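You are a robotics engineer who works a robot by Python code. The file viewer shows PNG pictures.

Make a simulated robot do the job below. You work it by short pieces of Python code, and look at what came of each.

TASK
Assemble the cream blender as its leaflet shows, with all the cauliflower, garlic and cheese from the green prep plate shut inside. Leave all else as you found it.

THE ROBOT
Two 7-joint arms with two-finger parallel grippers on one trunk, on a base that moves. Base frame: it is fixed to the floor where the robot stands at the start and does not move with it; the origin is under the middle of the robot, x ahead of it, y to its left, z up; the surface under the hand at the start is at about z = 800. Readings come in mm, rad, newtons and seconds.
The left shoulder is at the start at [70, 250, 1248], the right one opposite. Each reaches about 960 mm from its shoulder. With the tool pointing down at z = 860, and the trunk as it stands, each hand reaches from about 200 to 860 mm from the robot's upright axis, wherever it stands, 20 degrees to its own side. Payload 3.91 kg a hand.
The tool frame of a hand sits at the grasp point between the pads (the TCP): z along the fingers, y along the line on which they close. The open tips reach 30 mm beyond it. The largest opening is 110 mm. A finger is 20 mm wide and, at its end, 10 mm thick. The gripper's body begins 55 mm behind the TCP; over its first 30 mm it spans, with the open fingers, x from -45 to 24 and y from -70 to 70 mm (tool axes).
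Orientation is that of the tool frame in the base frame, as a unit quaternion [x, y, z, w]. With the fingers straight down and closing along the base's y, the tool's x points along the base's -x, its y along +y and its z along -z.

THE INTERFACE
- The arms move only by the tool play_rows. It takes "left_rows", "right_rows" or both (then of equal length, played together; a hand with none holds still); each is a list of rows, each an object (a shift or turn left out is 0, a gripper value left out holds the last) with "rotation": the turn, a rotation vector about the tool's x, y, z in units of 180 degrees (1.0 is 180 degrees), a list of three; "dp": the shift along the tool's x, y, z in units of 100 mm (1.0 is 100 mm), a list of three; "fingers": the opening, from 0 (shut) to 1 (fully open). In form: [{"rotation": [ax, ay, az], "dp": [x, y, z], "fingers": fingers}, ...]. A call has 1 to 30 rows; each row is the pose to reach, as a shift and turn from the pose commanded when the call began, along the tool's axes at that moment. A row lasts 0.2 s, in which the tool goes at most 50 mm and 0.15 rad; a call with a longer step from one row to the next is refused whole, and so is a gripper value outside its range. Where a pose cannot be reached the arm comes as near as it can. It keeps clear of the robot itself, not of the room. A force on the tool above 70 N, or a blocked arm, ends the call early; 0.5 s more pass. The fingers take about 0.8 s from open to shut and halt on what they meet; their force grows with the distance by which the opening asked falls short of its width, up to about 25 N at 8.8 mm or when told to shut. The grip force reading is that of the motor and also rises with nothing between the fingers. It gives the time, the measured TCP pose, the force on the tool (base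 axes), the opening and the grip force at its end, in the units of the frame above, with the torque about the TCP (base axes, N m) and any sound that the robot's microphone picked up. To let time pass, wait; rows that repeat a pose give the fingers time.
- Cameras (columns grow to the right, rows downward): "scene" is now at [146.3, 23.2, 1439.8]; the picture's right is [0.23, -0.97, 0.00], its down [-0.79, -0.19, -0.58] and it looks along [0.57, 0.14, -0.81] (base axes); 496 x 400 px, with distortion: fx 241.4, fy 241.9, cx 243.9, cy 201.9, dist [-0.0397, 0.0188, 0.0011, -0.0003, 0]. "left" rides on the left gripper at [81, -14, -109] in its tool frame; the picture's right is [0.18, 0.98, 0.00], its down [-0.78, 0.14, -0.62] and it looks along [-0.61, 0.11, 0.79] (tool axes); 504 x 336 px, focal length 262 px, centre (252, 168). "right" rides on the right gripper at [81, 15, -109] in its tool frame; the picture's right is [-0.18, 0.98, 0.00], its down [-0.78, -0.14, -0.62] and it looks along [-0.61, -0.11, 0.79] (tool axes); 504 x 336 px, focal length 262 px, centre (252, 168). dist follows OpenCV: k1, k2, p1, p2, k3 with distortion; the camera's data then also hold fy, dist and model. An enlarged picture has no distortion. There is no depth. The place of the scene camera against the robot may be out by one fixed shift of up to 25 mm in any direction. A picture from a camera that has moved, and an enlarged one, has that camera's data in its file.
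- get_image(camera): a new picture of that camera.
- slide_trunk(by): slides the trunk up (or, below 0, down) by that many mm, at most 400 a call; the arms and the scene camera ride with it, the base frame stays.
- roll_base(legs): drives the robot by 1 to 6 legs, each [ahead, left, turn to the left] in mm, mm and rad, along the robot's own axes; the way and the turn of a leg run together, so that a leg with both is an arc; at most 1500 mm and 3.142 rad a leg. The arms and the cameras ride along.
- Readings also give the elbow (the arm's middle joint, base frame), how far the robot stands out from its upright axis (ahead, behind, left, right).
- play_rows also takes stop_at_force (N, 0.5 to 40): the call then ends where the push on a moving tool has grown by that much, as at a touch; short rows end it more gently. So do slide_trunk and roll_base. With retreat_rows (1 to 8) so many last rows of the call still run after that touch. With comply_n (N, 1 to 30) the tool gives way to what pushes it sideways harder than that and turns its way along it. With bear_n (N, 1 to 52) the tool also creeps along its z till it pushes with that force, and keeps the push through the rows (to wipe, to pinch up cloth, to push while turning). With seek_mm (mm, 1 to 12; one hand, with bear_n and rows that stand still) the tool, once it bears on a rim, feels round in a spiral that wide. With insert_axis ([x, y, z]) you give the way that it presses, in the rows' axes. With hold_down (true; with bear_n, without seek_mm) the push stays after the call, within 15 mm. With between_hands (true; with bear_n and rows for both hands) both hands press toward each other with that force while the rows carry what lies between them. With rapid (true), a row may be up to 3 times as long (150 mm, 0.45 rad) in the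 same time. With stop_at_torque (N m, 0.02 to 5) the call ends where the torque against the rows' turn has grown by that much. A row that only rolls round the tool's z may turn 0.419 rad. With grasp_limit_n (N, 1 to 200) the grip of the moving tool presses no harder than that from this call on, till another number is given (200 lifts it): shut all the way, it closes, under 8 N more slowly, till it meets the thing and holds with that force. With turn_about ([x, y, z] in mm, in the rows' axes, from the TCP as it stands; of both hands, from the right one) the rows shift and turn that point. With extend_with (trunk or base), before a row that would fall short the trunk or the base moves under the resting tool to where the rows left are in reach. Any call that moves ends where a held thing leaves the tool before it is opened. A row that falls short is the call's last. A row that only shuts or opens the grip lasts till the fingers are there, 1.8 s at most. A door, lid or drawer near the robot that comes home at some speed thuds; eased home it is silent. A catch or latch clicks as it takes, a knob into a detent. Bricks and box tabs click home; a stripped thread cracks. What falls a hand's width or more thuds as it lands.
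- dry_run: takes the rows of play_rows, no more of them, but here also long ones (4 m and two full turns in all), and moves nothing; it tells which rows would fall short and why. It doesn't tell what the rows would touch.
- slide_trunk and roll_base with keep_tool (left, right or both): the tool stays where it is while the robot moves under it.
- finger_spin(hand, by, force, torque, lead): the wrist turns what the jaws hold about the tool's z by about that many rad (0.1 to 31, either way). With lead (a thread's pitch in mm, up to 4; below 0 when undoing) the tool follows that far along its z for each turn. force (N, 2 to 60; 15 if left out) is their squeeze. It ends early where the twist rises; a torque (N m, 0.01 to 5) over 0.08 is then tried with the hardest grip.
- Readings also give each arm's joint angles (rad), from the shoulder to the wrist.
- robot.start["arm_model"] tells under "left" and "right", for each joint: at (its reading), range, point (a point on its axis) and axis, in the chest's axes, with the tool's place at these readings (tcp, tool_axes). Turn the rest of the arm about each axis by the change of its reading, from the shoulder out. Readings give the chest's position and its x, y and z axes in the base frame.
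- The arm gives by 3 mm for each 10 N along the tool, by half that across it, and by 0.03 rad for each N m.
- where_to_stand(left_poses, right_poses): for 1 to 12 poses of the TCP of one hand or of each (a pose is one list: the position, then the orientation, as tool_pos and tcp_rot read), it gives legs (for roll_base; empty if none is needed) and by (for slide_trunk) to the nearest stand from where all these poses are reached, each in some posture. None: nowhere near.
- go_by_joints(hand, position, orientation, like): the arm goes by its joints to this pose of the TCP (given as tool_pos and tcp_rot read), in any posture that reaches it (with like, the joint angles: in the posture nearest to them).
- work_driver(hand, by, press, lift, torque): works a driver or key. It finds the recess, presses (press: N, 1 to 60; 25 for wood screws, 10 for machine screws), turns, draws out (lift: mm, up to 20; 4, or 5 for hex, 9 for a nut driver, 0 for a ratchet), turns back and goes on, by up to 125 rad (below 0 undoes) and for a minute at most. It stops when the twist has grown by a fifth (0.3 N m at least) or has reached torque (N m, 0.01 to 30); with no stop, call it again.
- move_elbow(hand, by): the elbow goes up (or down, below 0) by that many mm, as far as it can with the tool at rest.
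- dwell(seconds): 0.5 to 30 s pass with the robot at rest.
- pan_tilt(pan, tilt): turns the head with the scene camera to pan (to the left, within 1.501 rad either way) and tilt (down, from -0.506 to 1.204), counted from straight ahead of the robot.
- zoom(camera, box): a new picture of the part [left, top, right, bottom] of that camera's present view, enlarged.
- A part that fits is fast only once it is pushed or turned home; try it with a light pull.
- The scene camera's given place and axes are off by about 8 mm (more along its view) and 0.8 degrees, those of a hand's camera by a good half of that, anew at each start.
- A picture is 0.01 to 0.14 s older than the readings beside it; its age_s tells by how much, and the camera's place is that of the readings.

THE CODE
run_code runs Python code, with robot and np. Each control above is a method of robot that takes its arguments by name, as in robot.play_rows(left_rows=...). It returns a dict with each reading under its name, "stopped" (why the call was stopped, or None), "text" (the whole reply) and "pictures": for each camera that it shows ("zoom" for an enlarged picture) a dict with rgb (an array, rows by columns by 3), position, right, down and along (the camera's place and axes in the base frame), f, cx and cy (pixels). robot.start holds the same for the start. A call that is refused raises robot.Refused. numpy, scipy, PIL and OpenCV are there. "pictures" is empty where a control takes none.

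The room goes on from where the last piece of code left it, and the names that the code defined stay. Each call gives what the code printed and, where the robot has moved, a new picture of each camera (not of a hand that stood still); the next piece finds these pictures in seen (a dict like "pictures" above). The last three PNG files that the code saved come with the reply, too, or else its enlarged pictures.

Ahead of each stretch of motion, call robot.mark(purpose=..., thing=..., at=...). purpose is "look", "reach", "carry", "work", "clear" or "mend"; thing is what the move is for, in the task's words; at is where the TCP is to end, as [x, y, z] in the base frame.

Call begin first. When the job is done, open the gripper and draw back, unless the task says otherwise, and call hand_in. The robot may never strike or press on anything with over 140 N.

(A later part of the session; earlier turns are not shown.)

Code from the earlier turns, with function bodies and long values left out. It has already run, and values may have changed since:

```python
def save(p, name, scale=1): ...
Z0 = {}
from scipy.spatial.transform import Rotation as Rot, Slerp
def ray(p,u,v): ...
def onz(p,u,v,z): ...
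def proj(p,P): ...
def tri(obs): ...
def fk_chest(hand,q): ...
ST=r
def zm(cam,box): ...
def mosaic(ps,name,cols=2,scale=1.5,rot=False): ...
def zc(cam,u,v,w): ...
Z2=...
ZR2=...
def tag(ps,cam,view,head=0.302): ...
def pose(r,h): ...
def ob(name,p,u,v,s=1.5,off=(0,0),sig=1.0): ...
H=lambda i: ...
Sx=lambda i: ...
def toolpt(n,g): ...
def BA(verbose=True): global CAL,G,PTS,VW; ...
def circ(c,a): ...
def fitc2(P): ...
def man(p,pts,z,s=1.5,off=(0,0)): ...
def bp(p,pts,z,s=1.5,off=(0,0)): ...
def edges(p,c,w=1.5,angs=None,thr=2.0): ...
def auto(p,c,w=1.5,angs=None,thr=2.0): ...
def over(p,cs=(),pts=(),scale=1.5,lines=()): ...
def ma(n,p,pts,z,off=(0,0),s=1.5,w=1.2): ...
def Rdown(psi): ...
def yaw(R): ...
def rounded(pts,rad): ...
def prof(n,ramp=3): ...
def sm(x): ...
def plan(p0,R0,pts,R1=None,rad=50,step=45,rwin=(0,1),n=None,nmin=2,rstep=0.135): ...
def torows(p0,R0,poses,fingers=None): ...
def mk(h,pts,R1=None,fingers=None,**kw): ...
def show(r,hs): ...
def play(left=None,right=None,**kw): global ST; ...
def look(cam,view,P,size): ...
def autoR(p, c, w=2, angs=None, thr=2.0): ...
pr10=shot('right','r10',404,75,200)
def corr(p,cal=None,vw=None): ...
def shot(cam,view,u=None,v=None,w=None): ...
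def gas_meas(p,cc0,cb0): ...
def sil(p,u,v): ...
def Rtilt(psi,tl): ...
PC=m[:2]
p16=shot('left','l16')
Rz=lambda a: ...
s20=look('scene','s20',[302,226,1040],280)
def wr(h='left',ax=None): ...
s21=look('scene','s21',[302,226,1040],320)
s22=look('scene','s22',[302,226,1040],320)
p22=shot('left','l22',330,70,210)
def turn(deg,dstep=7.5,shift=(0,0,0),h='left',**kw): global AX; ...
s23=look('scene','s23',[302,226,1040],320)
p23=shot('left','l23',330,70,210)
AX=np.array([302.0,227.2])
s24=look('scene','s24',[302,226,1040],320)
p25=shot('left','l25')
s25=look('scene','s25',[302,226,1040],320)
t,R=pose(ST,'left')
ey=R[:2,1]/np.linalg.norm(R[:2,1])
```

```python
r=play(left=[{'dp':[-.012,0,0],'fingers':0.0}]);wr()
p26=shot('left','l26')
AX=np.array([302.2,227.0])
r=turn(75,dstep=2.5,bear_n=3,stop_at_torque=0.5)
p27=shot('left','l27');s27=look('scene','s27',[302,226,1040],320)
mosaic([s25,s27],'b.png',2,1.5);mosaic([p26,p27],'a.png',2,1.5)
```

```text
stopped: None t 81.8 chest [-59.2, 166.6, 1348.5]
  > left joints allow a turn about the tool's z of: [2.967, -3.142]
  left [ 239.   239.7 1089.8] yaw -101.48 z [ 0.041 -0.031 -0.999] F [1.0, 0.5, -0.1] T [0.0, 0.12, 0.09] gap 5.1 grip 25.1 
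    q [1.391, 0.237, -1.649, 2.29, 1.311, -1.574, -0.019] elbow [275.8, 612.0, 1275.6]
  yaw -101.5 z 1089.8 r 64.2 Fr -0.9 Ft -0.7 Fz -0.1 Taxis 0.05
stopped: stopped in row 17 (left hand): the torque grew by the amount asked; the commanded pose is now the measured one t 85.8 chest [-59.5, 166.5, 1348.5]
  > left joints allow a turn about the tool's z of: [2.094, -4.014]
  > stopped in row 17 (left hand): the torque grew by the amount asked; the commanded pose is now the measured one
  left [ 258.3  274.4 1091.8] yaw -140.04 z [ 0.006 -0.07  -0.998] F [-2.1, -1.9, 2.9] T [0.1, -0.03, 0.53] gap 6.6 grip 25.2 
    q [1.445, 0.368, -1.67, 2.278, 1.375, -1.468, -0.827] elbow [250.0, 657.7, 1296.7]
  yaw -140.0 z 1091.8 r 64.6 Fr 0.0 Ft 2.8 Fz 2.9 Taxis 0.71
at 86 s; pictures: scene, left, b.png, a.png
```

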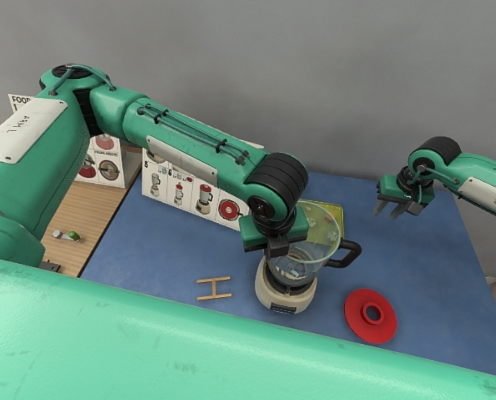

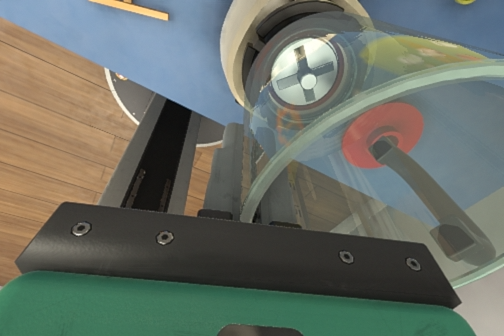

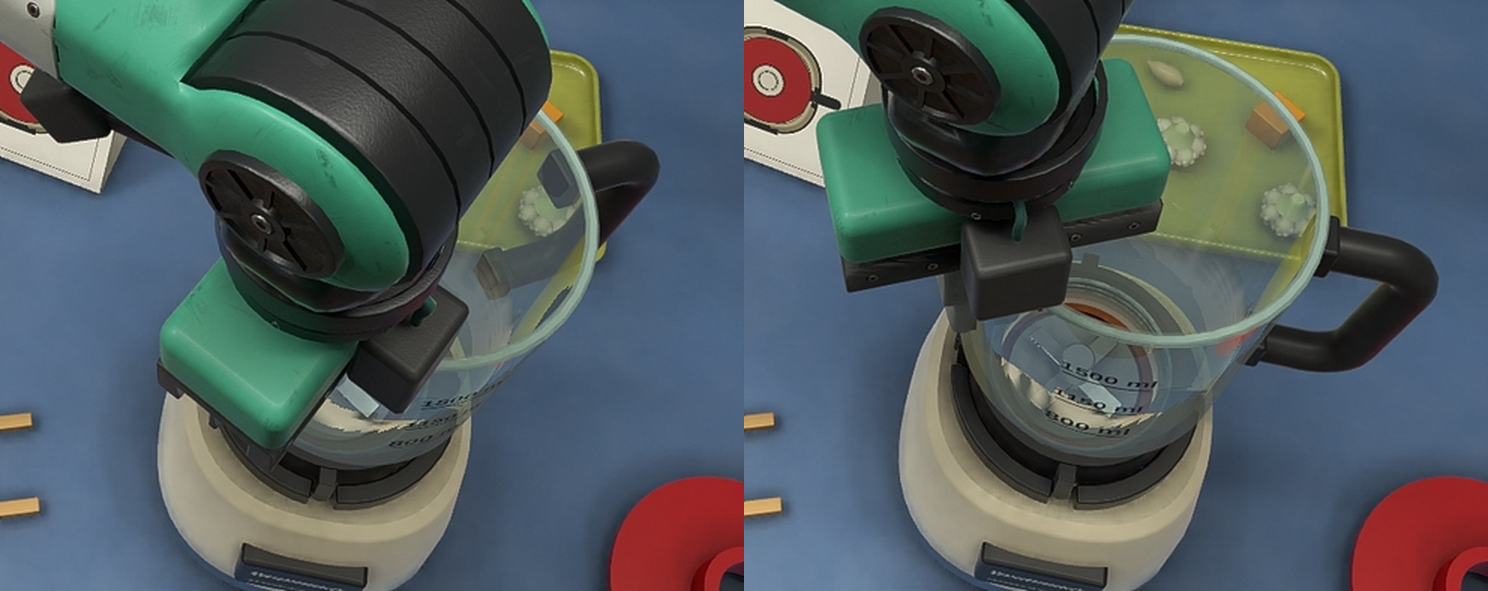

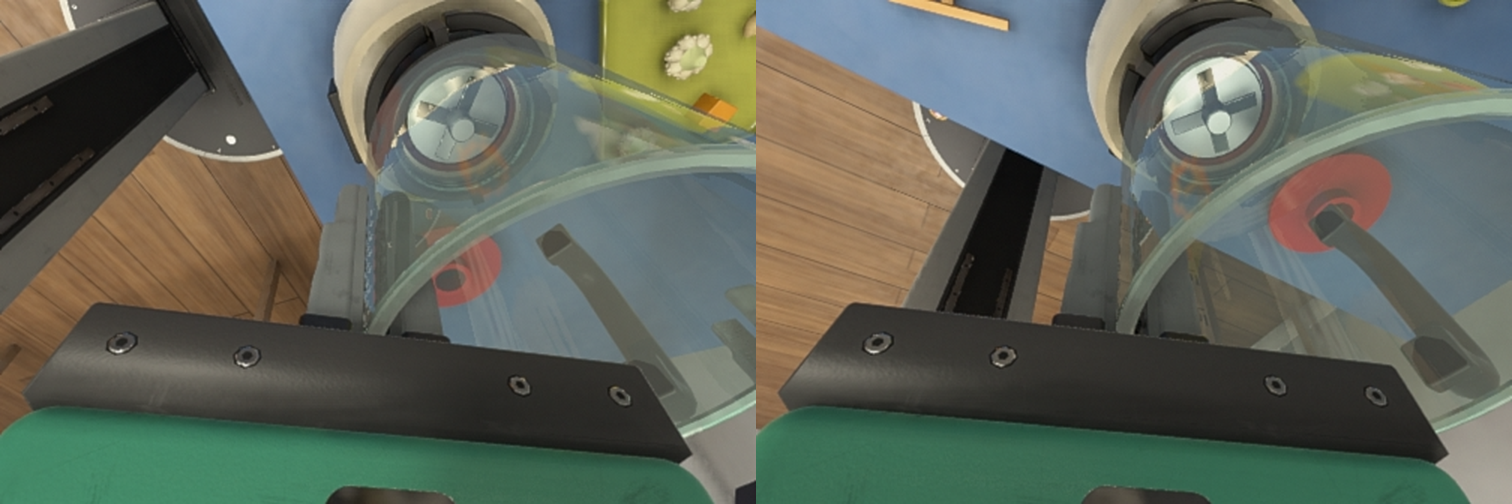

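```python
s27b=look('scene','s27',[270,215,945],110);p27z=shot('left','l27',310,65,190)
print('rim27',man(s27,[(1125,32),(1230,62),(1305,140),(1330,220),(1290,305),(1180,346),(1080,322)],1129,1.5,(744,0)))
print('rim24',man(s24,[(231,195),(270,100),(350,58),(260,275),(340,345),(450,369),(550,330),(595,235),(560,140)],1129.5,1.5))
for nm,p,pts,off,s,c in (('s20',s20,[(1075,365),(1080,425),(1170,380),(1165,440)],(0,0),2.5,1135-27),('s27',s27,[(1340,227),(1334,268),(1395,242),(1388,279)],(744,0),1.5,1129-27)):
    print(nm,bp(p,pts,c,s,off))
mosaic([s27b],'a.png',1,2);mosaic([p27z],'b.png',1,2)
```

```text
rim27 (array([ 309.364,  230.723, 1129.   ,   66.921]), 0.07783213685299017)
rim24 (array([ 302.124,  225.866, 1129.5  ,   67.331]), 0.2737334332455532)
s20 [[ 340.323  153.93  1108.   ]
 [ 327.564  149.32  1108.   ]
 [ 346.516  136.011 1108.   ]
 [ 332.719  133.47  1108.   ]]
s27 [[ 341.997  157.339 1102.   ]
 [ 323.5    154.389 1102.   ]
 [ 346.194  136.605 1102.   ]
 [ 329.215  134.886 1102.   ]]
at 86 s; pictures: a.png, b.png
```

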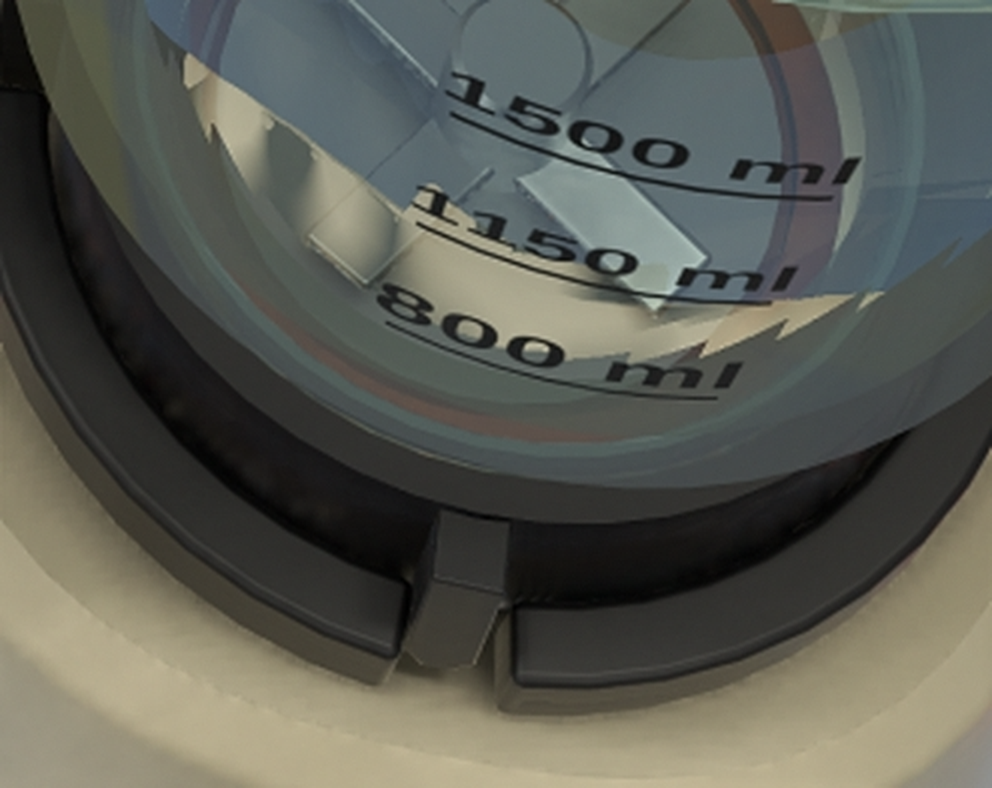

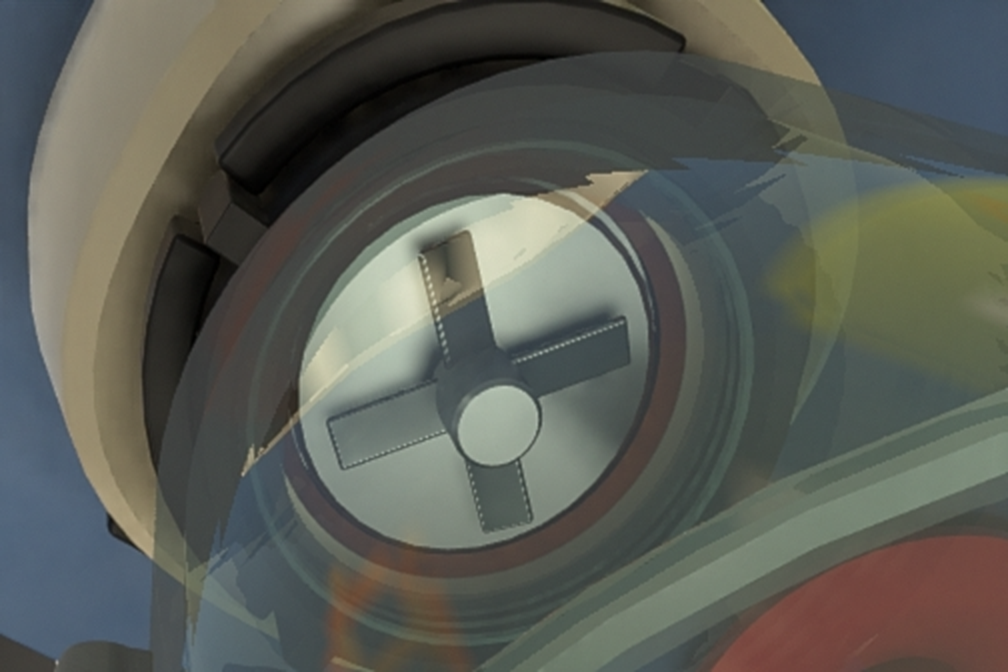

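```python
r=play(left=[{'dp':[-.0125*(i+1),0,0]} for i in range(4)]+[{'dp':[-.05,0,0]}],bear_n=14);wr()
s28=look('scene','s28',[302,226,1040],320);s28b=look('scene','s28',[270,215,945],110)
mosaic([s27,s28],'b.png',2,1.5);mosaic([s27b,s28b],'a.png',2,1.5)
```

```text
stopped: None t 87.1 chest [-59.8, 165.2, 1348.1]
  > left joints allow a turn about the tool's z of: [2.094, -4.014]
  left [ 256.1  270.7 1088.8] yaw -140.14 z [ 0.01  -0.069 -0.998] F [0.3, -2.6, 13.0] T [0.13, -0.12, 0.48] gap 6.2 grip 25.0 
    q [1.44, 0.358, -1.677, 2.283, 1.361, -1.47, -0.815] elbow [251.4, 653.6, 1296.6]
  yaw -140.1 z 1088.8 r 63.5 Fr -2.0 Ft 1.7 Fz 13.0 Taxis 0.59
at 87 s; pictures: scene, left, b.png, a.png
```

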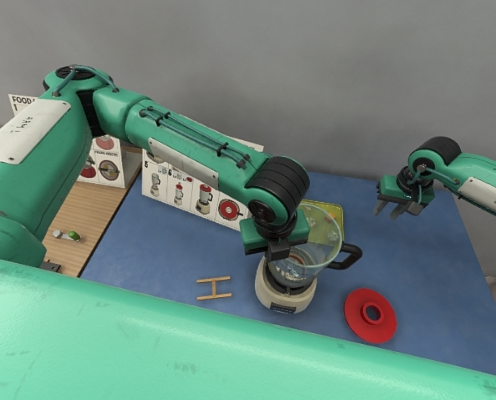

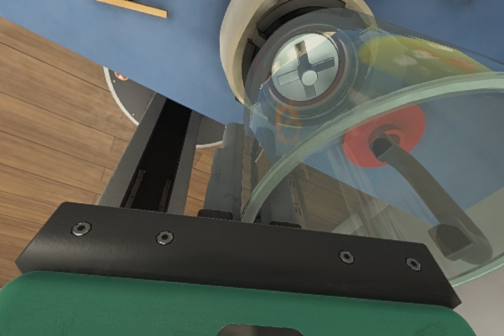

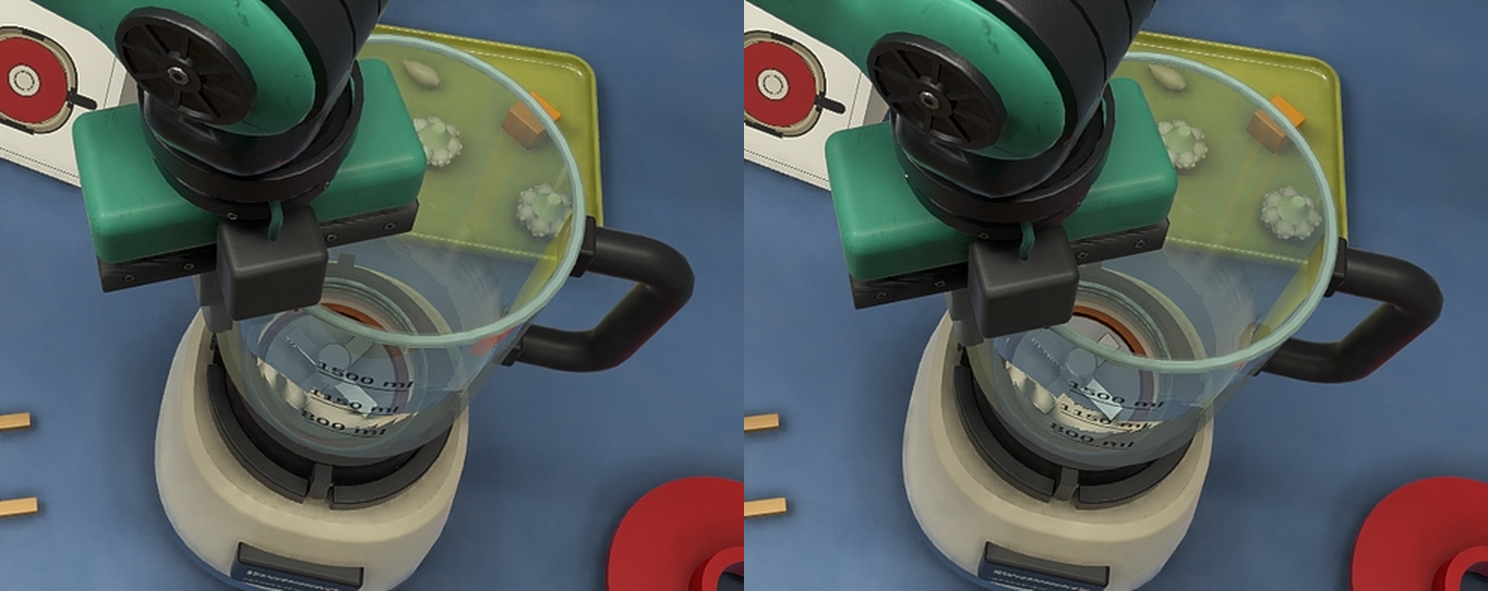

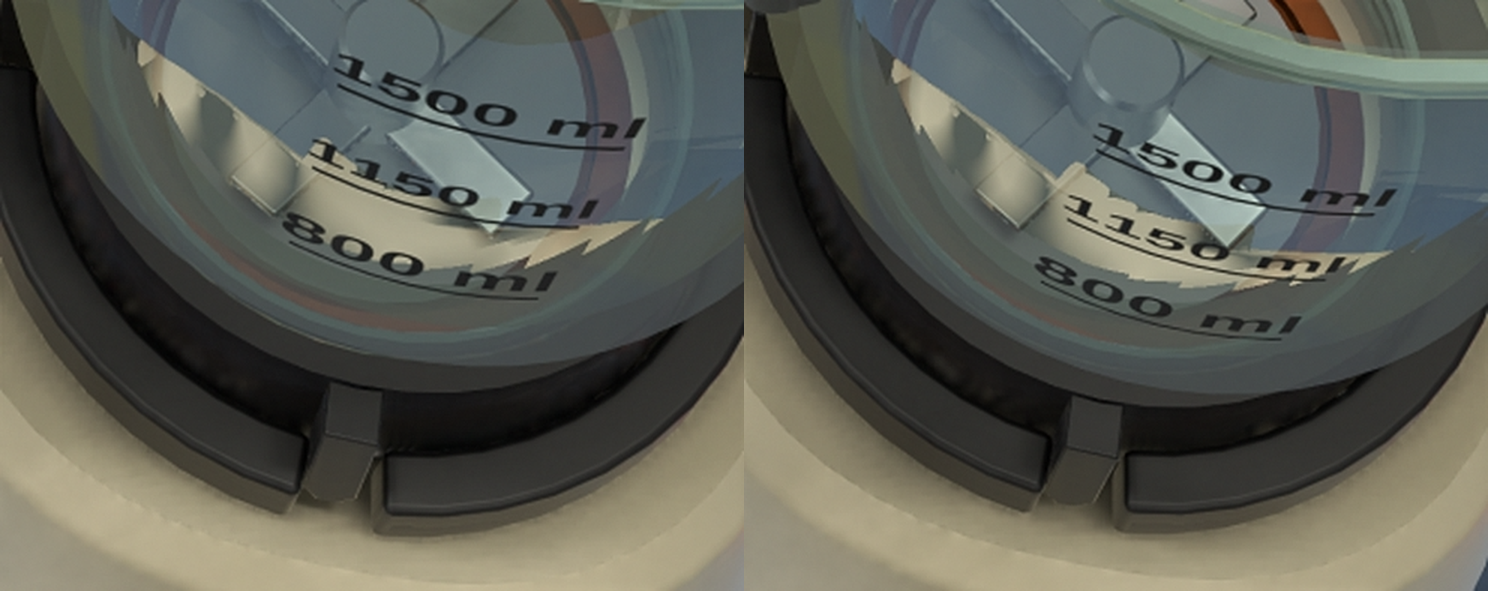

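```python
def hitcyl(p,u,v,c,R):
    o,d=ray(corr(p),u,v);a=d[:2]@d[:2];b=2*d[:2]@(o[:2]-c);cc=(o[:2]-c)@(o[:2]-c)-R*R
    X=o+d*(-b-np.sqrt(b*b-4*a*cc))/(2*a);return np.degrees(np.arctan2(X[1]-c[1],X[0]-c[0]))%360,X[2]
r28=man(s28,[(1140,52),(1240,82),(1312,158),(1337,232),(1295,322),(1185,367),(1080,342)],1129,1.5,(744,0));print(r28)
for nm,p,pts,s,off,c,lug,c0 in (('s20',s20,[(553,660),(727,692)],2.5,(0,0),np.array([303.7,226.6]),(542,852),np.array([303,226.2])),
        ('s27',s27b,[(338,85),(624,148)],1.5,(0,0),np.array([307.6,229.7]),(352,439),np.array([303.5,226.5])),
        ('s28',s28b,[(1098,150),(1374,215)],1.5,(744,0),r28[0][:2],(1092,455),np.array([302,225.5]))):
    L=bp(p,[lug],954.5,s,off)[0][:2]-c0
    print(nm,[hitcyl(p,(u-off[0])/s,(v-off[1])/s,c,65.5) for u,v in pts],np.degrees(np.arctan2(L[1],L[0]))%360)
```

```text
(array([ 302.485,  228.211, 1129.   ,   67.245]), 0.06159952436485128)
s20 [(np.float64(182.93235242619258), np.float64(1088.2469585557292)), (np.float64(213.09724803198205), np.float64(1089.0476057795765))] 199.09471625508078
s27 [(np.float64(179.5746548153296), np.float64(1081.4243357421792)), (np.float64(209.00215707114367), np.float64(1084.486867558285))] 196.79572292838364
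s28 [(np.float64(182.36839119053423), np.float64(1080.0511696044885)), (np.float64(212.36814079805364), np.float64(1077.2307688473759))] 196.16985649699208
at 87 s; pictures: none, as the robot has not moved
```

```python
for n,u,v in [('c3',289,178),('c2',768,327),('c1',1186,196),('chN',322,484),('chL',428,545),('chF',334,657),('chR',230,599),('g1',945,412),('g2',768,618),('g2b',634,575),('chNb',285,439),('chRb',200,552)]: ob(n,pr10,u,v,2.5)
ob('g2b',Z2['plate'],1139,797,off=Sx(3),sig=2);ob('g2b',ZR2['plate'],1155,864,off=H(3),sig=2)
ob('chNb',Z2['plate'],1296,911,off=Sx(3));ob('chNb',ZR2['plate'],976,790,off=H(3));ob('chRb',Z0['plate'],396,168,1)
BA(False)
for n in 'c1 c2 c3 chN chL chF chR chNb chRb g1 g2 g2b cap'.split(): print(n,PTS[n].round(1))
for n,pts in dict(c3=[(133,178),(200,45),(300,22),(372,100),(335,228),(270,283),(175,267)],c2=[(591,315),(660,205),(775,172),(843,250),(808,355),(680,412),(612,392)],c1=[(970,232),(1012,112),(1140,34),(1245,75),(1240,170),(1035,299)]).items():
    print(n,[man(pr10,pts,zz,2.5)[0].round(1) for zz in (814,818,822)])
print('g1',bp(pr10,[(945,412),(1079,455),(1020,406),(1005,498)],809,2.5),bp(ZR2['plate'],[(1269,790),(1334,826),(1312,791),(1298,828)],809,off=H(3)))
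print('g2',bp(pr10,[(768,618),(630,575),(700,552),(680,629)],809,2.5),bp(ZR2['plate'],[(1222,885),(1153,864),(1188,854),(1180,890)],809,off=H(3)))
for zz in (806,810): print('rim',bp(Z2['plate'],[(1415,1060),(1410,900),(1350,1106),(1100,1068),(808,950),(838,720),(1000,690),(1340,742)],zz,off=Sx(3)).round(0).tolist(), bp(pr10,[(20,110),(85,750)],zz,2.5).round(0).tolist())
```

```text
c1 [513.5 285.4 834.9]
c2 [537.9 230.8 834.3]
c3 [523.3 146.3 835.2]
chN [571.5 170.4 826.3]
chL [580.7 193.1 826. ]
chF [604.3 183.8 825.6]
chR [594.4 160.5 827.1]
chNb [571.4 170.  804.8]
chRb [596.1 162.2 800. ]
g1 [554.9 287.2 808.4]
g2 [595.6 273.4 810.1]
g2b [590.2 244.4 808.4]
cap [676.8 329.7 827.9]
c3 [array([523.8, 146.6, 814. ,  19.5]), array([523.2, 145.3, 818. ,  19.2]), array([522.5, 144. , 822. ,  18.9])]
c2 [array([537.8, 232.3, 814. ,  20.3]), array([537. , 229.8, 818. ,  20. ]), array([536.2, 227.3, 822. ,  19.7])]
c1 [array([513.6, 287.5, 814. ,  20.2]), array([513.1, 284.3, 818. ,  20. ]), array([512.6, 281.1, 822. ,  19.7])]
g1 [[554.763 286.847 809.   ]
 [560.143 315.98  809.   ]
 [552.548 299.854 809.   ]
 [569.096 307.013 809.   ]] [[555.04  287.172 809.   ]
 [565.668 315.464 809.   ]
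 [553.179 304.243 809.   ]
 [568.383 301.085 809.   ]]
g2 [[596.226 274.362 809.   ]
 [589.965 243.289 809.   ]
 [584.301 254.669 809.   ]
 [599.984 258.114 809.   ]] [[596.037 273.292 809.   ]
 [590.929 243.785 809.   ]
 [584.86  257.773 809.   ]
 [600.502 256.003 809.   ]]
rim [[529.0, 109.0, 806.0], [598.0, 131.0, 806.0], [498.0, 125.0, 806.0], [466.0, 214.0, 806.0], [457.0, 334.0, 806.0], [566.0, 371.0, 806.0], [615.0, 316.0, 806.0], [661.0, 179.0, 806.0]] [[521.0, 109.0, 806.0], [638.0, 148.0, 806.0]]
rim [[526.0, 109.0, 810.0], [595.0, 131.0, 810.0], [495.0, 126.0, 810.0], [463.0, 214.0, 810.0], [455.0, 334.0, 810.0], [563.0, 370.0, 810.0], [612.0, 316.0, 810.0], [658.0, 179.0, 810.0]] [[521.0, 108.0, 810.0], [636.0, 147.0, 810.0]]
at 87 s; pictures: none, as the robot has not moved
```

```python
BC=np.array([302.0,226.5])
def hand_pts(h,gap=60):
    P=[[x,y,z] for x in(-10,10) for y in (-gap/2-15,0,gap/2+15) for z in (33,0,-30)]
    P+=[[x,y,z] for x in(-45,-10,24) for y in np.linspace(-70,70,7) for z in (-55,-85)]
    cy=15 if h=='right' else -14
    P+=[[x,cy+y,z] for x in(65,108) for y in (-18,18) for z in (-92,-135)]
    P+=[[50*np.cos(a),50*np.sin(a),z] for a in np.arange(0,6.28,.785) for z in (-130,-190,-230)]
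    return np.array(P,float)
def seg_d(P,a,b):
    a=np.array(a,float);b=np.array(b,float);u=np.clip((P-a)@(b-a)/((b-a)@(b-a)),0,1);return np.linalg.norm(P-(a+u[:,None]*(b-a)),axis=1)
def clear(h,rows,top=1130,solid=False):
    p0,R0=pose(ST,h);out={'pitcher':999,'handle':999,'leaflet':999}
    for rw in rows:
        p=p0+R0@np.array(rw['dp'])*100;R=R0@Rot.from_rotvec(np.array(rw['rotation'])*np.pi).as_matrix();P=p+hand_pts(h)@R.T
        rz=np.c_[np.linalg.norm(P[:,:2]-BC,axis=1),P[:,2]]
        out['pitcher']=min(out['pitcher'],seg_d(rz,[66,top],[58,990]).min()-2.5,seg_d(rz,[75,925],[95,800]).min())
        e=np.array([np.cos(np.radians(-72)),np.sin(np.radians(-72))])
        out['handle']=min(out['handle'],seg_d(P,[*(BC+120*e),1000],[*(BC+120*e),1100]).min()-12,seg_d(P,[*(BC+70*e),1100],[*(BC+120*e),1100]).min()-12)
        out['leaflet']=min(out['leaflet'],seg_d(P,[390,415,800],[547,432,1072]).min(),seg_d(P,[547,432,1072],[495,820,1072]).min(),seg_d(P,[547,432,1072],[610,445,800]).min())
    return {k:round(float(v)) for k,v in out.items()}
robot.mark(purpose='clear',thing='blender pitcher',at=[190,480,1180])
r=play(left=[{'dp':[0,0,-.03],'fingers':0.26}])
assert r['left_finger_gap']>22
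t,R=pose(ST,'left')
rows=mk('left',[t-R[:,2]*120,[190,480,1180]],Rdown(-85),rad=42,rwin=(.3,1))
print(clear('left',rows),robot.dry_run(left_rows=rows)['text'])
r=play(left=rows)
FOOD=[('cauliflower',523.3,146.2,842,-26,.52),('cheese',587.7,177,839,-22.5,.42),('cauliflower',537.6,231,840,-32,.54),('cauliflower',513.4,285.4,840,-32,.54),('garlic',560.8,303,835.5,-108,.33),('garlic',592.4,256.6,835.5,-100,.33)]
nm,x,y,zz,psi,op=FOOD[0]
robot.mark(purpose='reach',thing=nm,at=[x,y,zz])
rows=mk('right',[[x,y,930],[x,y,875]],Rdown(psi),fingers=op,rad=50)
print(clear('right',rows),robot.dry_run(right_rows=rows)['text'])
r=play(right=rows)
s29=look('scene','s29',[302,226,1040],320);p29=look('right','r29',[x,y,820],130)
mosaic([s29],'b.png',1,2);mosaic([over(p29,[[x,y,817,20]],[[x,y,835]],scale=2)],'a.png',1,1)
```

```text
stopped: None t 88.1 chest [-59.3, 165.9, 1348.2]
  > left joints allow a turn about the tool's z of: [2.094, -4.014]
  left [ 255.6  271.7 1088.1] yaw -141.14 z [ 0.    -0.072 -0.997] F [0.7, 0.3, -0.4] T [0.01, 0.02, 0.02] gap 28.0 grip 0.0 
    q [1.438, 0.36, -1.677, 2.279, 1.368, -1.464, -0.836] elbow [252.7, 653.9, 1294.0]
{'pitcher': -2, 'handle': 73, 'leaflet': 249} left hand would fall short: row 11, 12, 13, 14 (row 11: joint 4 at its end (1 is at the shoulder); short by 10.0 mm and 0.035 rad; the last pose is in reach with the trunk moved by -100.0 mm; with extend_with the robot looks for a place from which the rows are in reach)
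stopped: None t 91.4 chest [-59.1, 166.5, 1347.2]
  > left hand out of reach, approached as far as the arm can: row 11 (row 11: joint 4 at its end (1 is at the shoulder); short by 10.0 mm and 0.035 rad)
  > left joints allow a turn about the tool's z of: [2.618, -3.316]
  left [ 206.8  431.2 1186.9] yaw -97.71 z [ 0.008 -0.012 -1.   ] F [-0.4, 0.1, 0.3] T [-0.05, 0.01, -0.01] gap 28.0 grip 0.1 
    q [1.606, 0.878, -1.492, 2.52, 1.662, -1.6, -0.367] elbow [93.8, 789.3, 1360.9]
{'pitcher': 65, 'handle': 78, 'leaflet': 205} every row is in reach
stopped: None t 94.4 chest [-59.2, 168.1, 1348.1]
  > right joints allow a turn about the tool's z of: [4.887, -1.571]
  right [523.  146.  873.6] yaw -26.13 z [ 0.003  0.003 -1.   ] F [-0.2, -0.3, -0.1] T [0.01, 0.0, -0.03] gap 57.3 grip 0.1 
    q [0.93, 0.668, -1.414, 1.623, -2.089, 1.347, -1.41] elbow [396.1, -196.3, 1156.4]
at 94 s; pictures: scene, right, left, b.png, a.png
```

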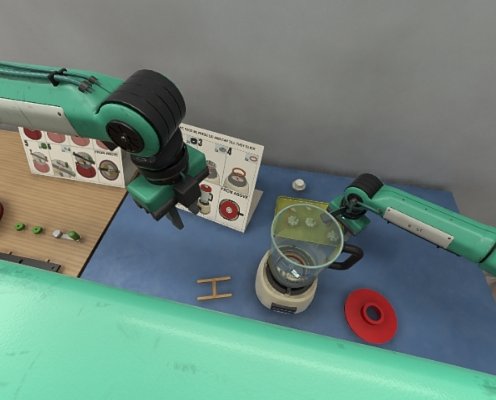

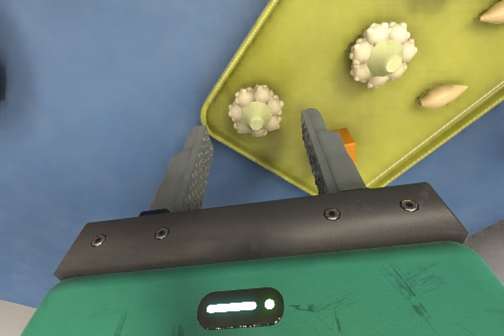

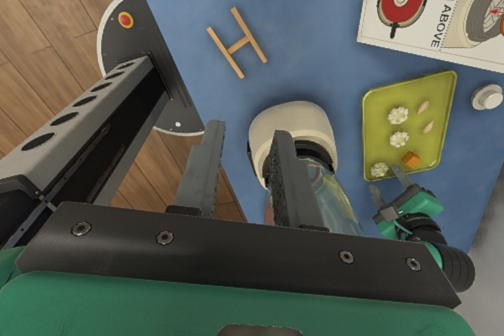

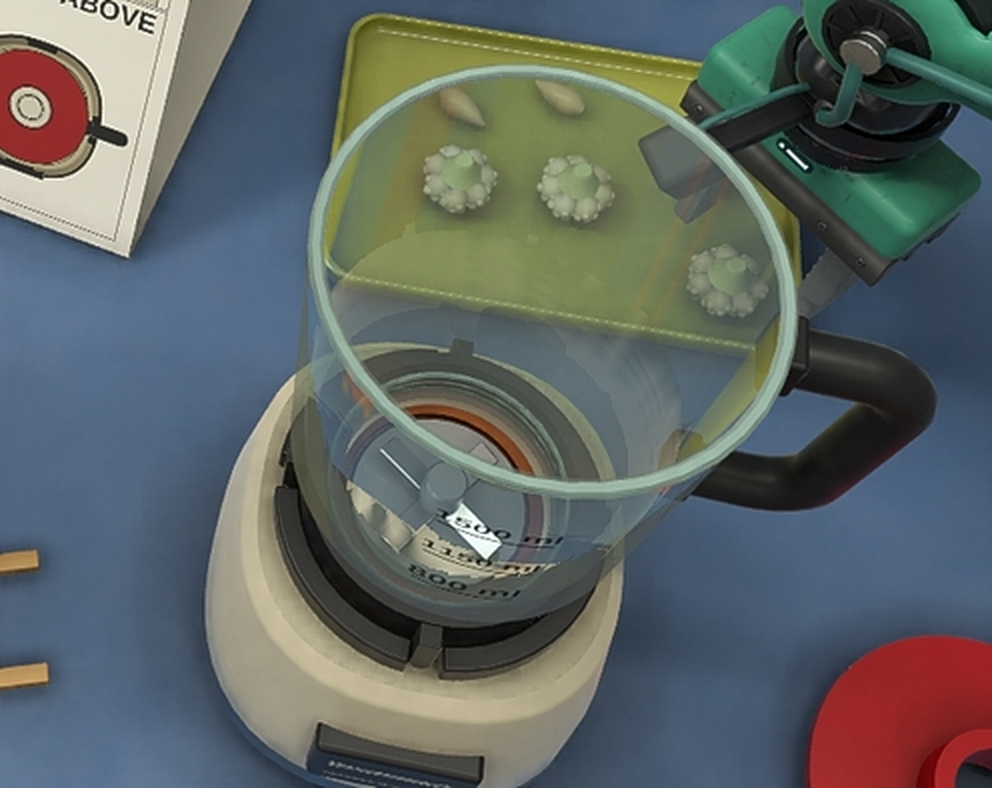

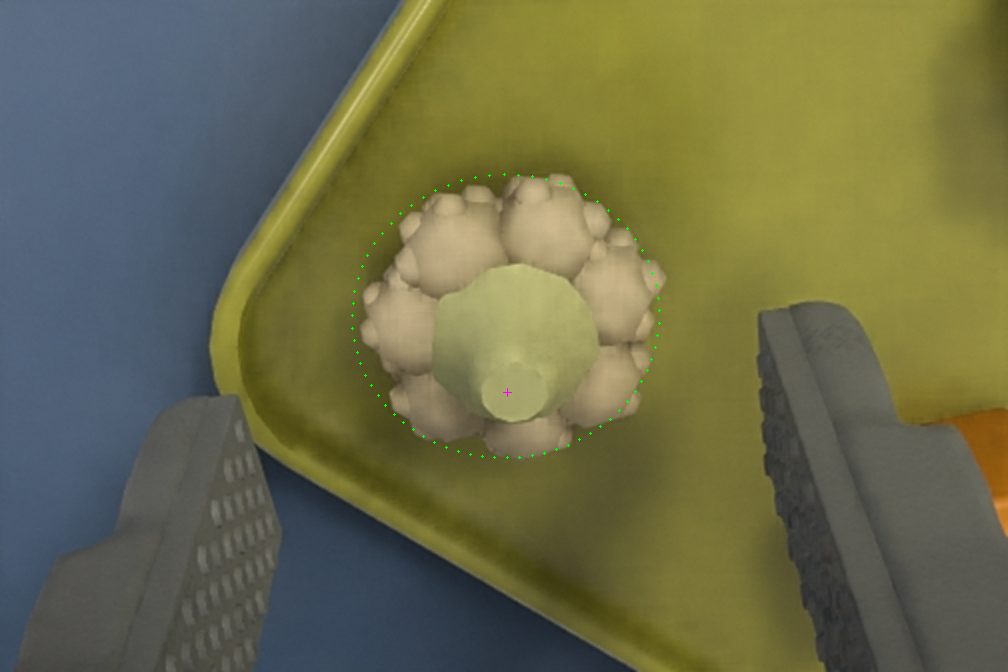

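```python
def ok(h,rows):
    d=robot.dry_run(**{h+'_rows':rows})['text'];c=clear(h,rows);print(len(rows),c,d)
    assert d.startswith('every row') and min(c.values())>=3
    return rows
def grab(i):
    nm,x,y,zz,psi,op=FOOD[i]
    r=play(right=mk('right',[[x,y,zz]],Rdown(psi),step=14),**({'stop_at_force':4} if zz<838 or i==0 else {}))
    r=play(right=[{'fingers':0.0}],grasp_limit_n=8);return r
def to_pitcher(i,psi2):
    robot.mark(purpose='carry',thing=FOOD[i][0],at=[302,226.5,1086])
    t,R=pose(ST,'right')
    return play(right=ok('right',mk('right',[[t[0],t[1],1205],[*BC,1198],[*BC,1086]],Rdown(psi2),rad=[135,55],rwin=(.3,.88),step=48)))
r=grab(0)
assert 28<r['right_finger_gap']<44
r=to_pitcher(0,-20)
s30=look('scene','s30',[302,226,1060],330);mosaic([s30],'b.png',1,2)
```

```text
stopped: stopped in row 4 (right hand): the force on the tool changed by as much as was asked; the commanded pose now lies on the row's line, as far along as the tool got t 96.5 chest [-59.4, 168.1, 1348.1]
  > right joints allow a turn about the tool's z of: [4.887, -1.571]
  > stopped in row 4 (right hand): the force on the tool changed by as much as was asked; the commanded pose now lies on the row's line, as far along as the tool got
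  right [524.2 145.4 844.4] yaw -26.02 z [-0.003 -0.005 -1.   ] F [0.2, 0.3, 0.8] T [0.0, 0.03, 0.02] gap 57.3 grip 0.3 
    q [0.902, 0.641, -1.433, 1.555, -2.108, 1.307, -1.433] elbow [395.9, -187.2, 1143.7]
stopped: None t 98.2 chest [-59.2, 168.2, 1348.1]
  > left_mean force: [0.0, 0.24, 0.07]
  > right_mean force: [-0.15, -0.09, 0.03]
  > right joints allow a turn about the tool's z of: [4.887, -1.571]
  right [524.7 145.3 844.7] yaw -26.02 z [-0.003 -0.005 -1.   ] F [-0.3, 0.5, 0.1] T [0.01, -0.01, 0.01] gap 36.6 grip 6.1 
    q [0.904, 0.641, -1.431, 1.555, -2.108, 1.307, -1.435] elbow [395.8, -186.6, 1143.8]
17 {'pitcher': 9, 'handle': 23, 'leaflet': 202} every row is in reach
stopped: None t 102.2 chest [-59.5, 168.6, 1347.6]
  > right joints allow a turn about the tool's z of: [3.84, -2.269]
  right [ 299.   226.9 1085.7] yaw -19.81 z [ 0.002 -0.    -1.   ] F [0.9, 0.8, -0.8] T [0.03, 0.0, -0.01] gap 36.8 grip 7.2 
    q [1.335, 0.478, -1.574, 2.279, -1.808, 1.625, -0.696] elbow [467.1, -105.1, 1259.1]
at 102 s; pictures: scene, right, b.png
```

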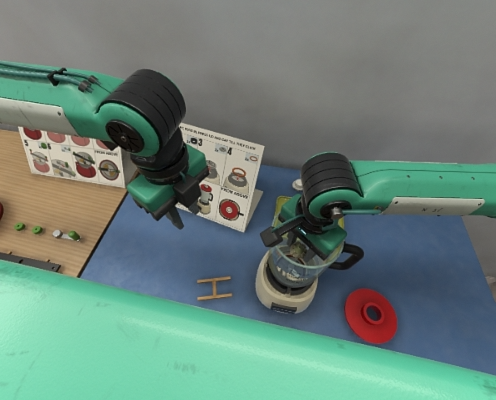

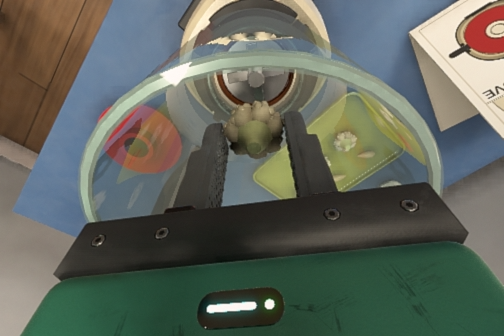

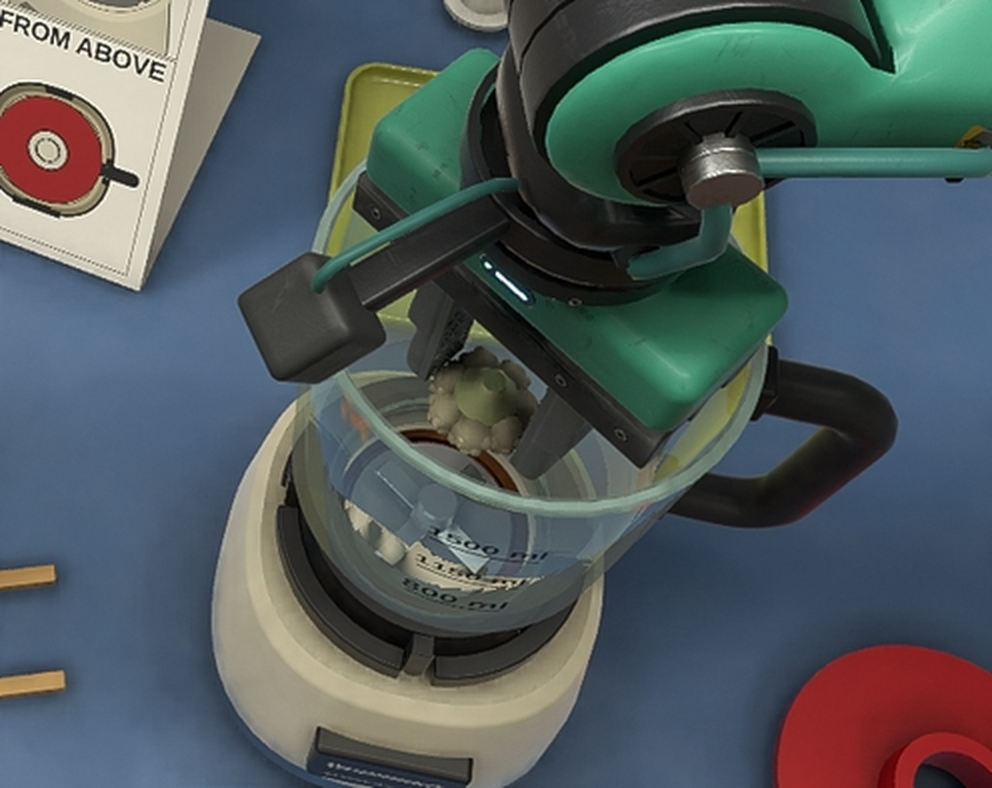

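```python
def release(i):
    robot.mark(purpose='clear',thing=FOOD[i][0],at=[302,226.5,1086])
    return play(right=[{'fingers':float((ST['right_finger_gap']+16)/110)}])
def to_food(i):
    nm,x,y,zz,psi,op=FOOD[i];t,R=pose(ST,'right')
    robot.mark(purpose='reach',thing=nm,at=[x,y,zz])
    rows=mk('right',[[t[0],t[1],1198],[x,y,1205],[x,y,zz+33]],Rdown(psi),rad=[55,135],rwin=(.12,.8),step=48)
    for k,rw in enumerate(rows):
        if k>=5: rw['fingers']=op
    return play(right=ok('right',rows))
release(0)
r=to_food(1)
nm,x,y,zz,psi,op=FOOD[1]
s31=look('scene','s31',[302,226,1040],320);p31=shot('right','r31')
mosaic([s31],'b.png',1,2);mosaic([over(p31,[],[PTS[n] for n in 'chN chL chF chR c2 c1 g2 g2b g1'.split()],scale=2.5)],'a.png',1,1)
```

```text
stopped: None t 103.0 chest [-60.1, 168.0, 1346.8]
  > left_mean force: [0.22, 0.46, -0.43]
  > right_mean force: [-0.09, 0.28, 0.16]
  > right joints allow a turn about the tool's z of: [3.84, -2.269]
  right [ 299.1  227.7 1085.1] yaw -19.81 z [ 0.002 -0.    -1.   ] F [-0.2, 1.2, -0.5] T [-0.01, -0.01, 0.0] gap 52.4 grip 0.0 
    q [1.337, 0.475, -1.573, 2.278, -1.805, 1.625, -0.696] elbow [465.6, -102.5, 1263.0]
17 {'pitcher': 13, 'handle': 26, 'leaflet': 177} every row is in reach
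stopped: None t 106.9 chest [-58.9, 167.4, 1347.1]
  > right joints allow a turn about the tool's z of: [5.061, -1.396]
  right [589.8 174.1 871.1] yaw -22.37 z [-0.001  0.004 -1.   ] F [-0.9, -0.2, 0.0] T [-0.01, -0.01, 0.03] gap 46.7 grip 0.1 
    q [1.105, 0.553, -1.58, 1.363, -1.92, 1.241, -1.576] elbow [432.6, -140.6, 1189.8]
at 107 s; pictures: scene, right, b.png, a.png
```

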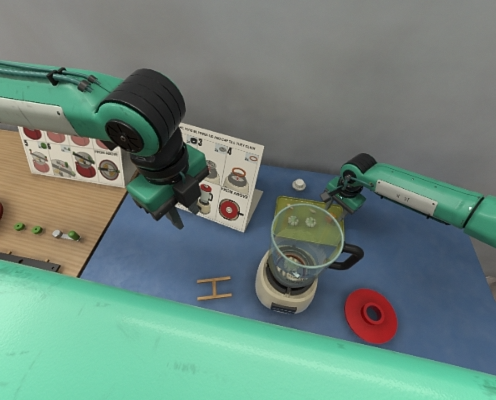

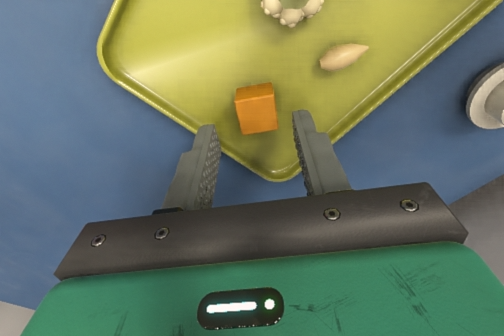

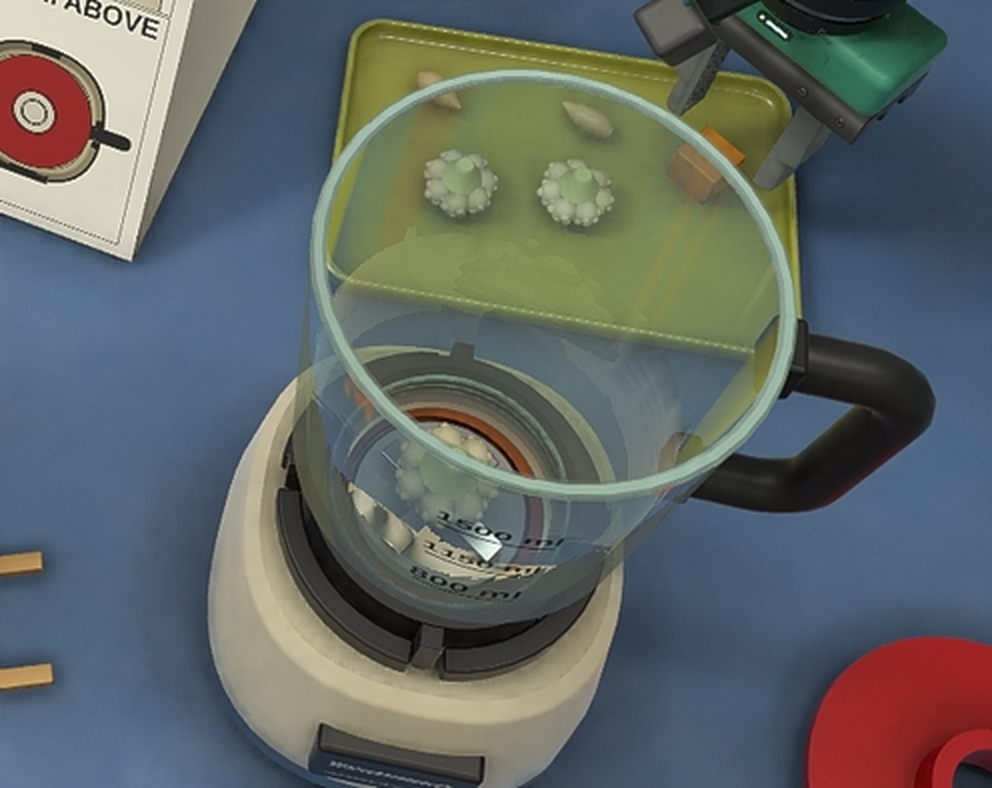

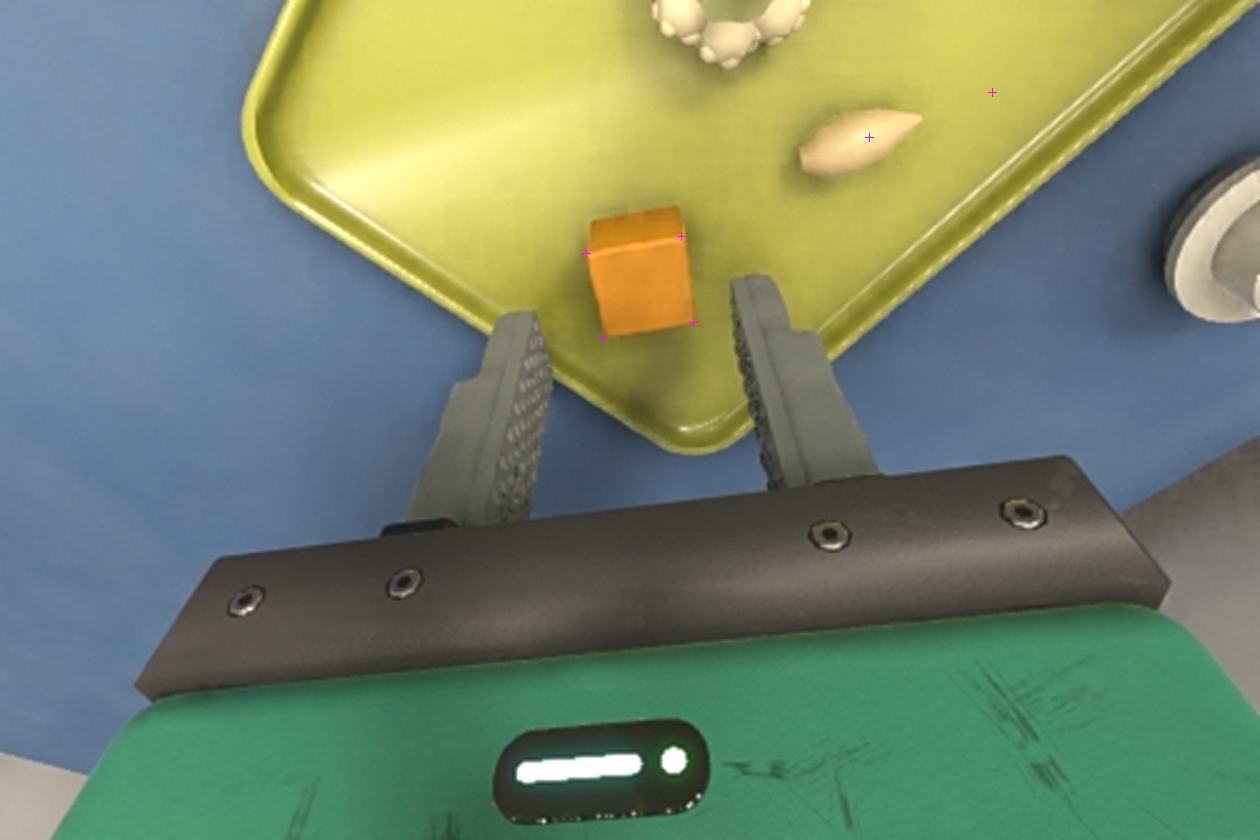

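```python
print('g2',bp(p31,[(922,118),(799,161)],810,2.5),bp(s31,[(563,102),(611,133)],810,2),'g1',bp(s31,[(460,109),(420,72)],810,2))
r=grab(1)
assert 20<r['right_finger_gap']<28
r=to_pitcher(1,-22)
assert r['stopped'] is None and 20<r['right_finger_gap']<28
release(1)
r=to_food(2)
s32=look('scene','s32',[302,226,1040],320);p32=shot('right','r32')
mosaic([s32],'b.png',1,2);mosaic([over(p32,[[537.6,231,817,20],[513.4,285.4,817,20]],[PTS[n] for n in 'c2 c1'.split()],scale=2.5)],'a.png',1,1)
```

```text
g2 [[592.097 257.039 810.   ]
 [585.339 226.819 810.   ]] [[592.891 255.888 810.   ]
 [586.608 226.25  810.   ]] g1 [[561.016 303.109 810.   ]
 [572.895 331.852 810.   ]]
stopped: None t 111.3 chest [-58.9, 167.5, 1347.1]
  > right joints allow a turn about the tool's z of: [5.061, -1.396]
  right [586.3 178.1 839.9] yaw -22.37 z [ 0.003 -0.005 -1.   ] F [0.4, 0.7, -0.5] T [0.01, 0.02, -0.03] gap 46.7 grip 0.1 
    q [1.066, 0.513, -1.597, 1.299, -1.944, 1.199, -1.583] elbow [430.0, -129.6, 1175.8]
stopped: None t 113.2 chest [-58.9, 167.5, 1347.1]
  > left_mean force: [-0.08, 0.12, -0.03]
  > right_mean force: [0.27, -0.14, 0.11]
  > right joints allow a turn about the tool's z of: [5.061, -1.396]
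  right [586.3 178.3 840.1] yaw -22.73 z [ 0.001 -0.004 -1.   ] F [0.7, -0.3, -0.6] T [0.02, -0.02, 0.03] gap 24.8 grip 7.8 
    q [1.066, 0.513, -1.597, 1.299, -1.944, 1.201, -1.576] elbow [430.0, -129.6, 1175.8]
18 {'pitcher': 9, 'handle': 24, 'leaflet': 175} every row is in reach
stopped: None t 117.2 chest [-59.0, 168.3, 1347.5]
  > right joints allow a turn about the tool's z of: [3.665, -2.269]
  right [ 302.8  227.5 1085.6] yaw -22.26 z [-0.002 -0.002 -1.   ] F [0.1, 0.9, 0.0] T [0.0, 0.02, -0.01] gap 24.8 grip 7.0 
    q [1.337, 0.48, -1.571, 2.271, -1.801, 1.62, -0.663] elbow [466.5, -106.5, 1263.8]
stopped: None t 117.8 chest [-59.0, 168.3, 1347.5]
  > left_mean force: [-0.44, 0.0, -0.13]
  > right_mean force: [-0.04, -0.08, -0.15]
  > right joints allow a turn about the tool's z of: [3.665, -2.269]
  right [ 302.8  227.9 1085.9] yaw -21.68 z [-0.003 -0.004 -1.   ] F [-0.1, -0.8, -0.3] T [0.01, 0.02, -0.01] gap 41.0 grip 0.1 
    q [1.339, 0.478, -1.571, 2.269, -1.799, 1.62, -0.672] elbow [464.3, -104.7, 1265.6]
16 {'pitcher': 12, 'handle': 24, 'leaflet': 110} every row is in reach
stopped: None t 121.4 chest [-59.7, 167.3, 1346.2]
  > right joints allow a turn about the tool's z of: [4.712, -1.745]
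  right [537.2 229.2 873.4] yaw -32.16 z [ 0.005  0.003 -1.   ] F [0.4, 0.6, -0.4] T [-0.02, -0.02, 0.02] gap 59.4 grip 0.0 
    q [1.101, 0.475, -1.613, 1.445, -1.972, 1.267, -1.234] elbow [437.0, -107.9, 1178.4]
at 122 s; pictures: scene, right, b.png, a.png
```

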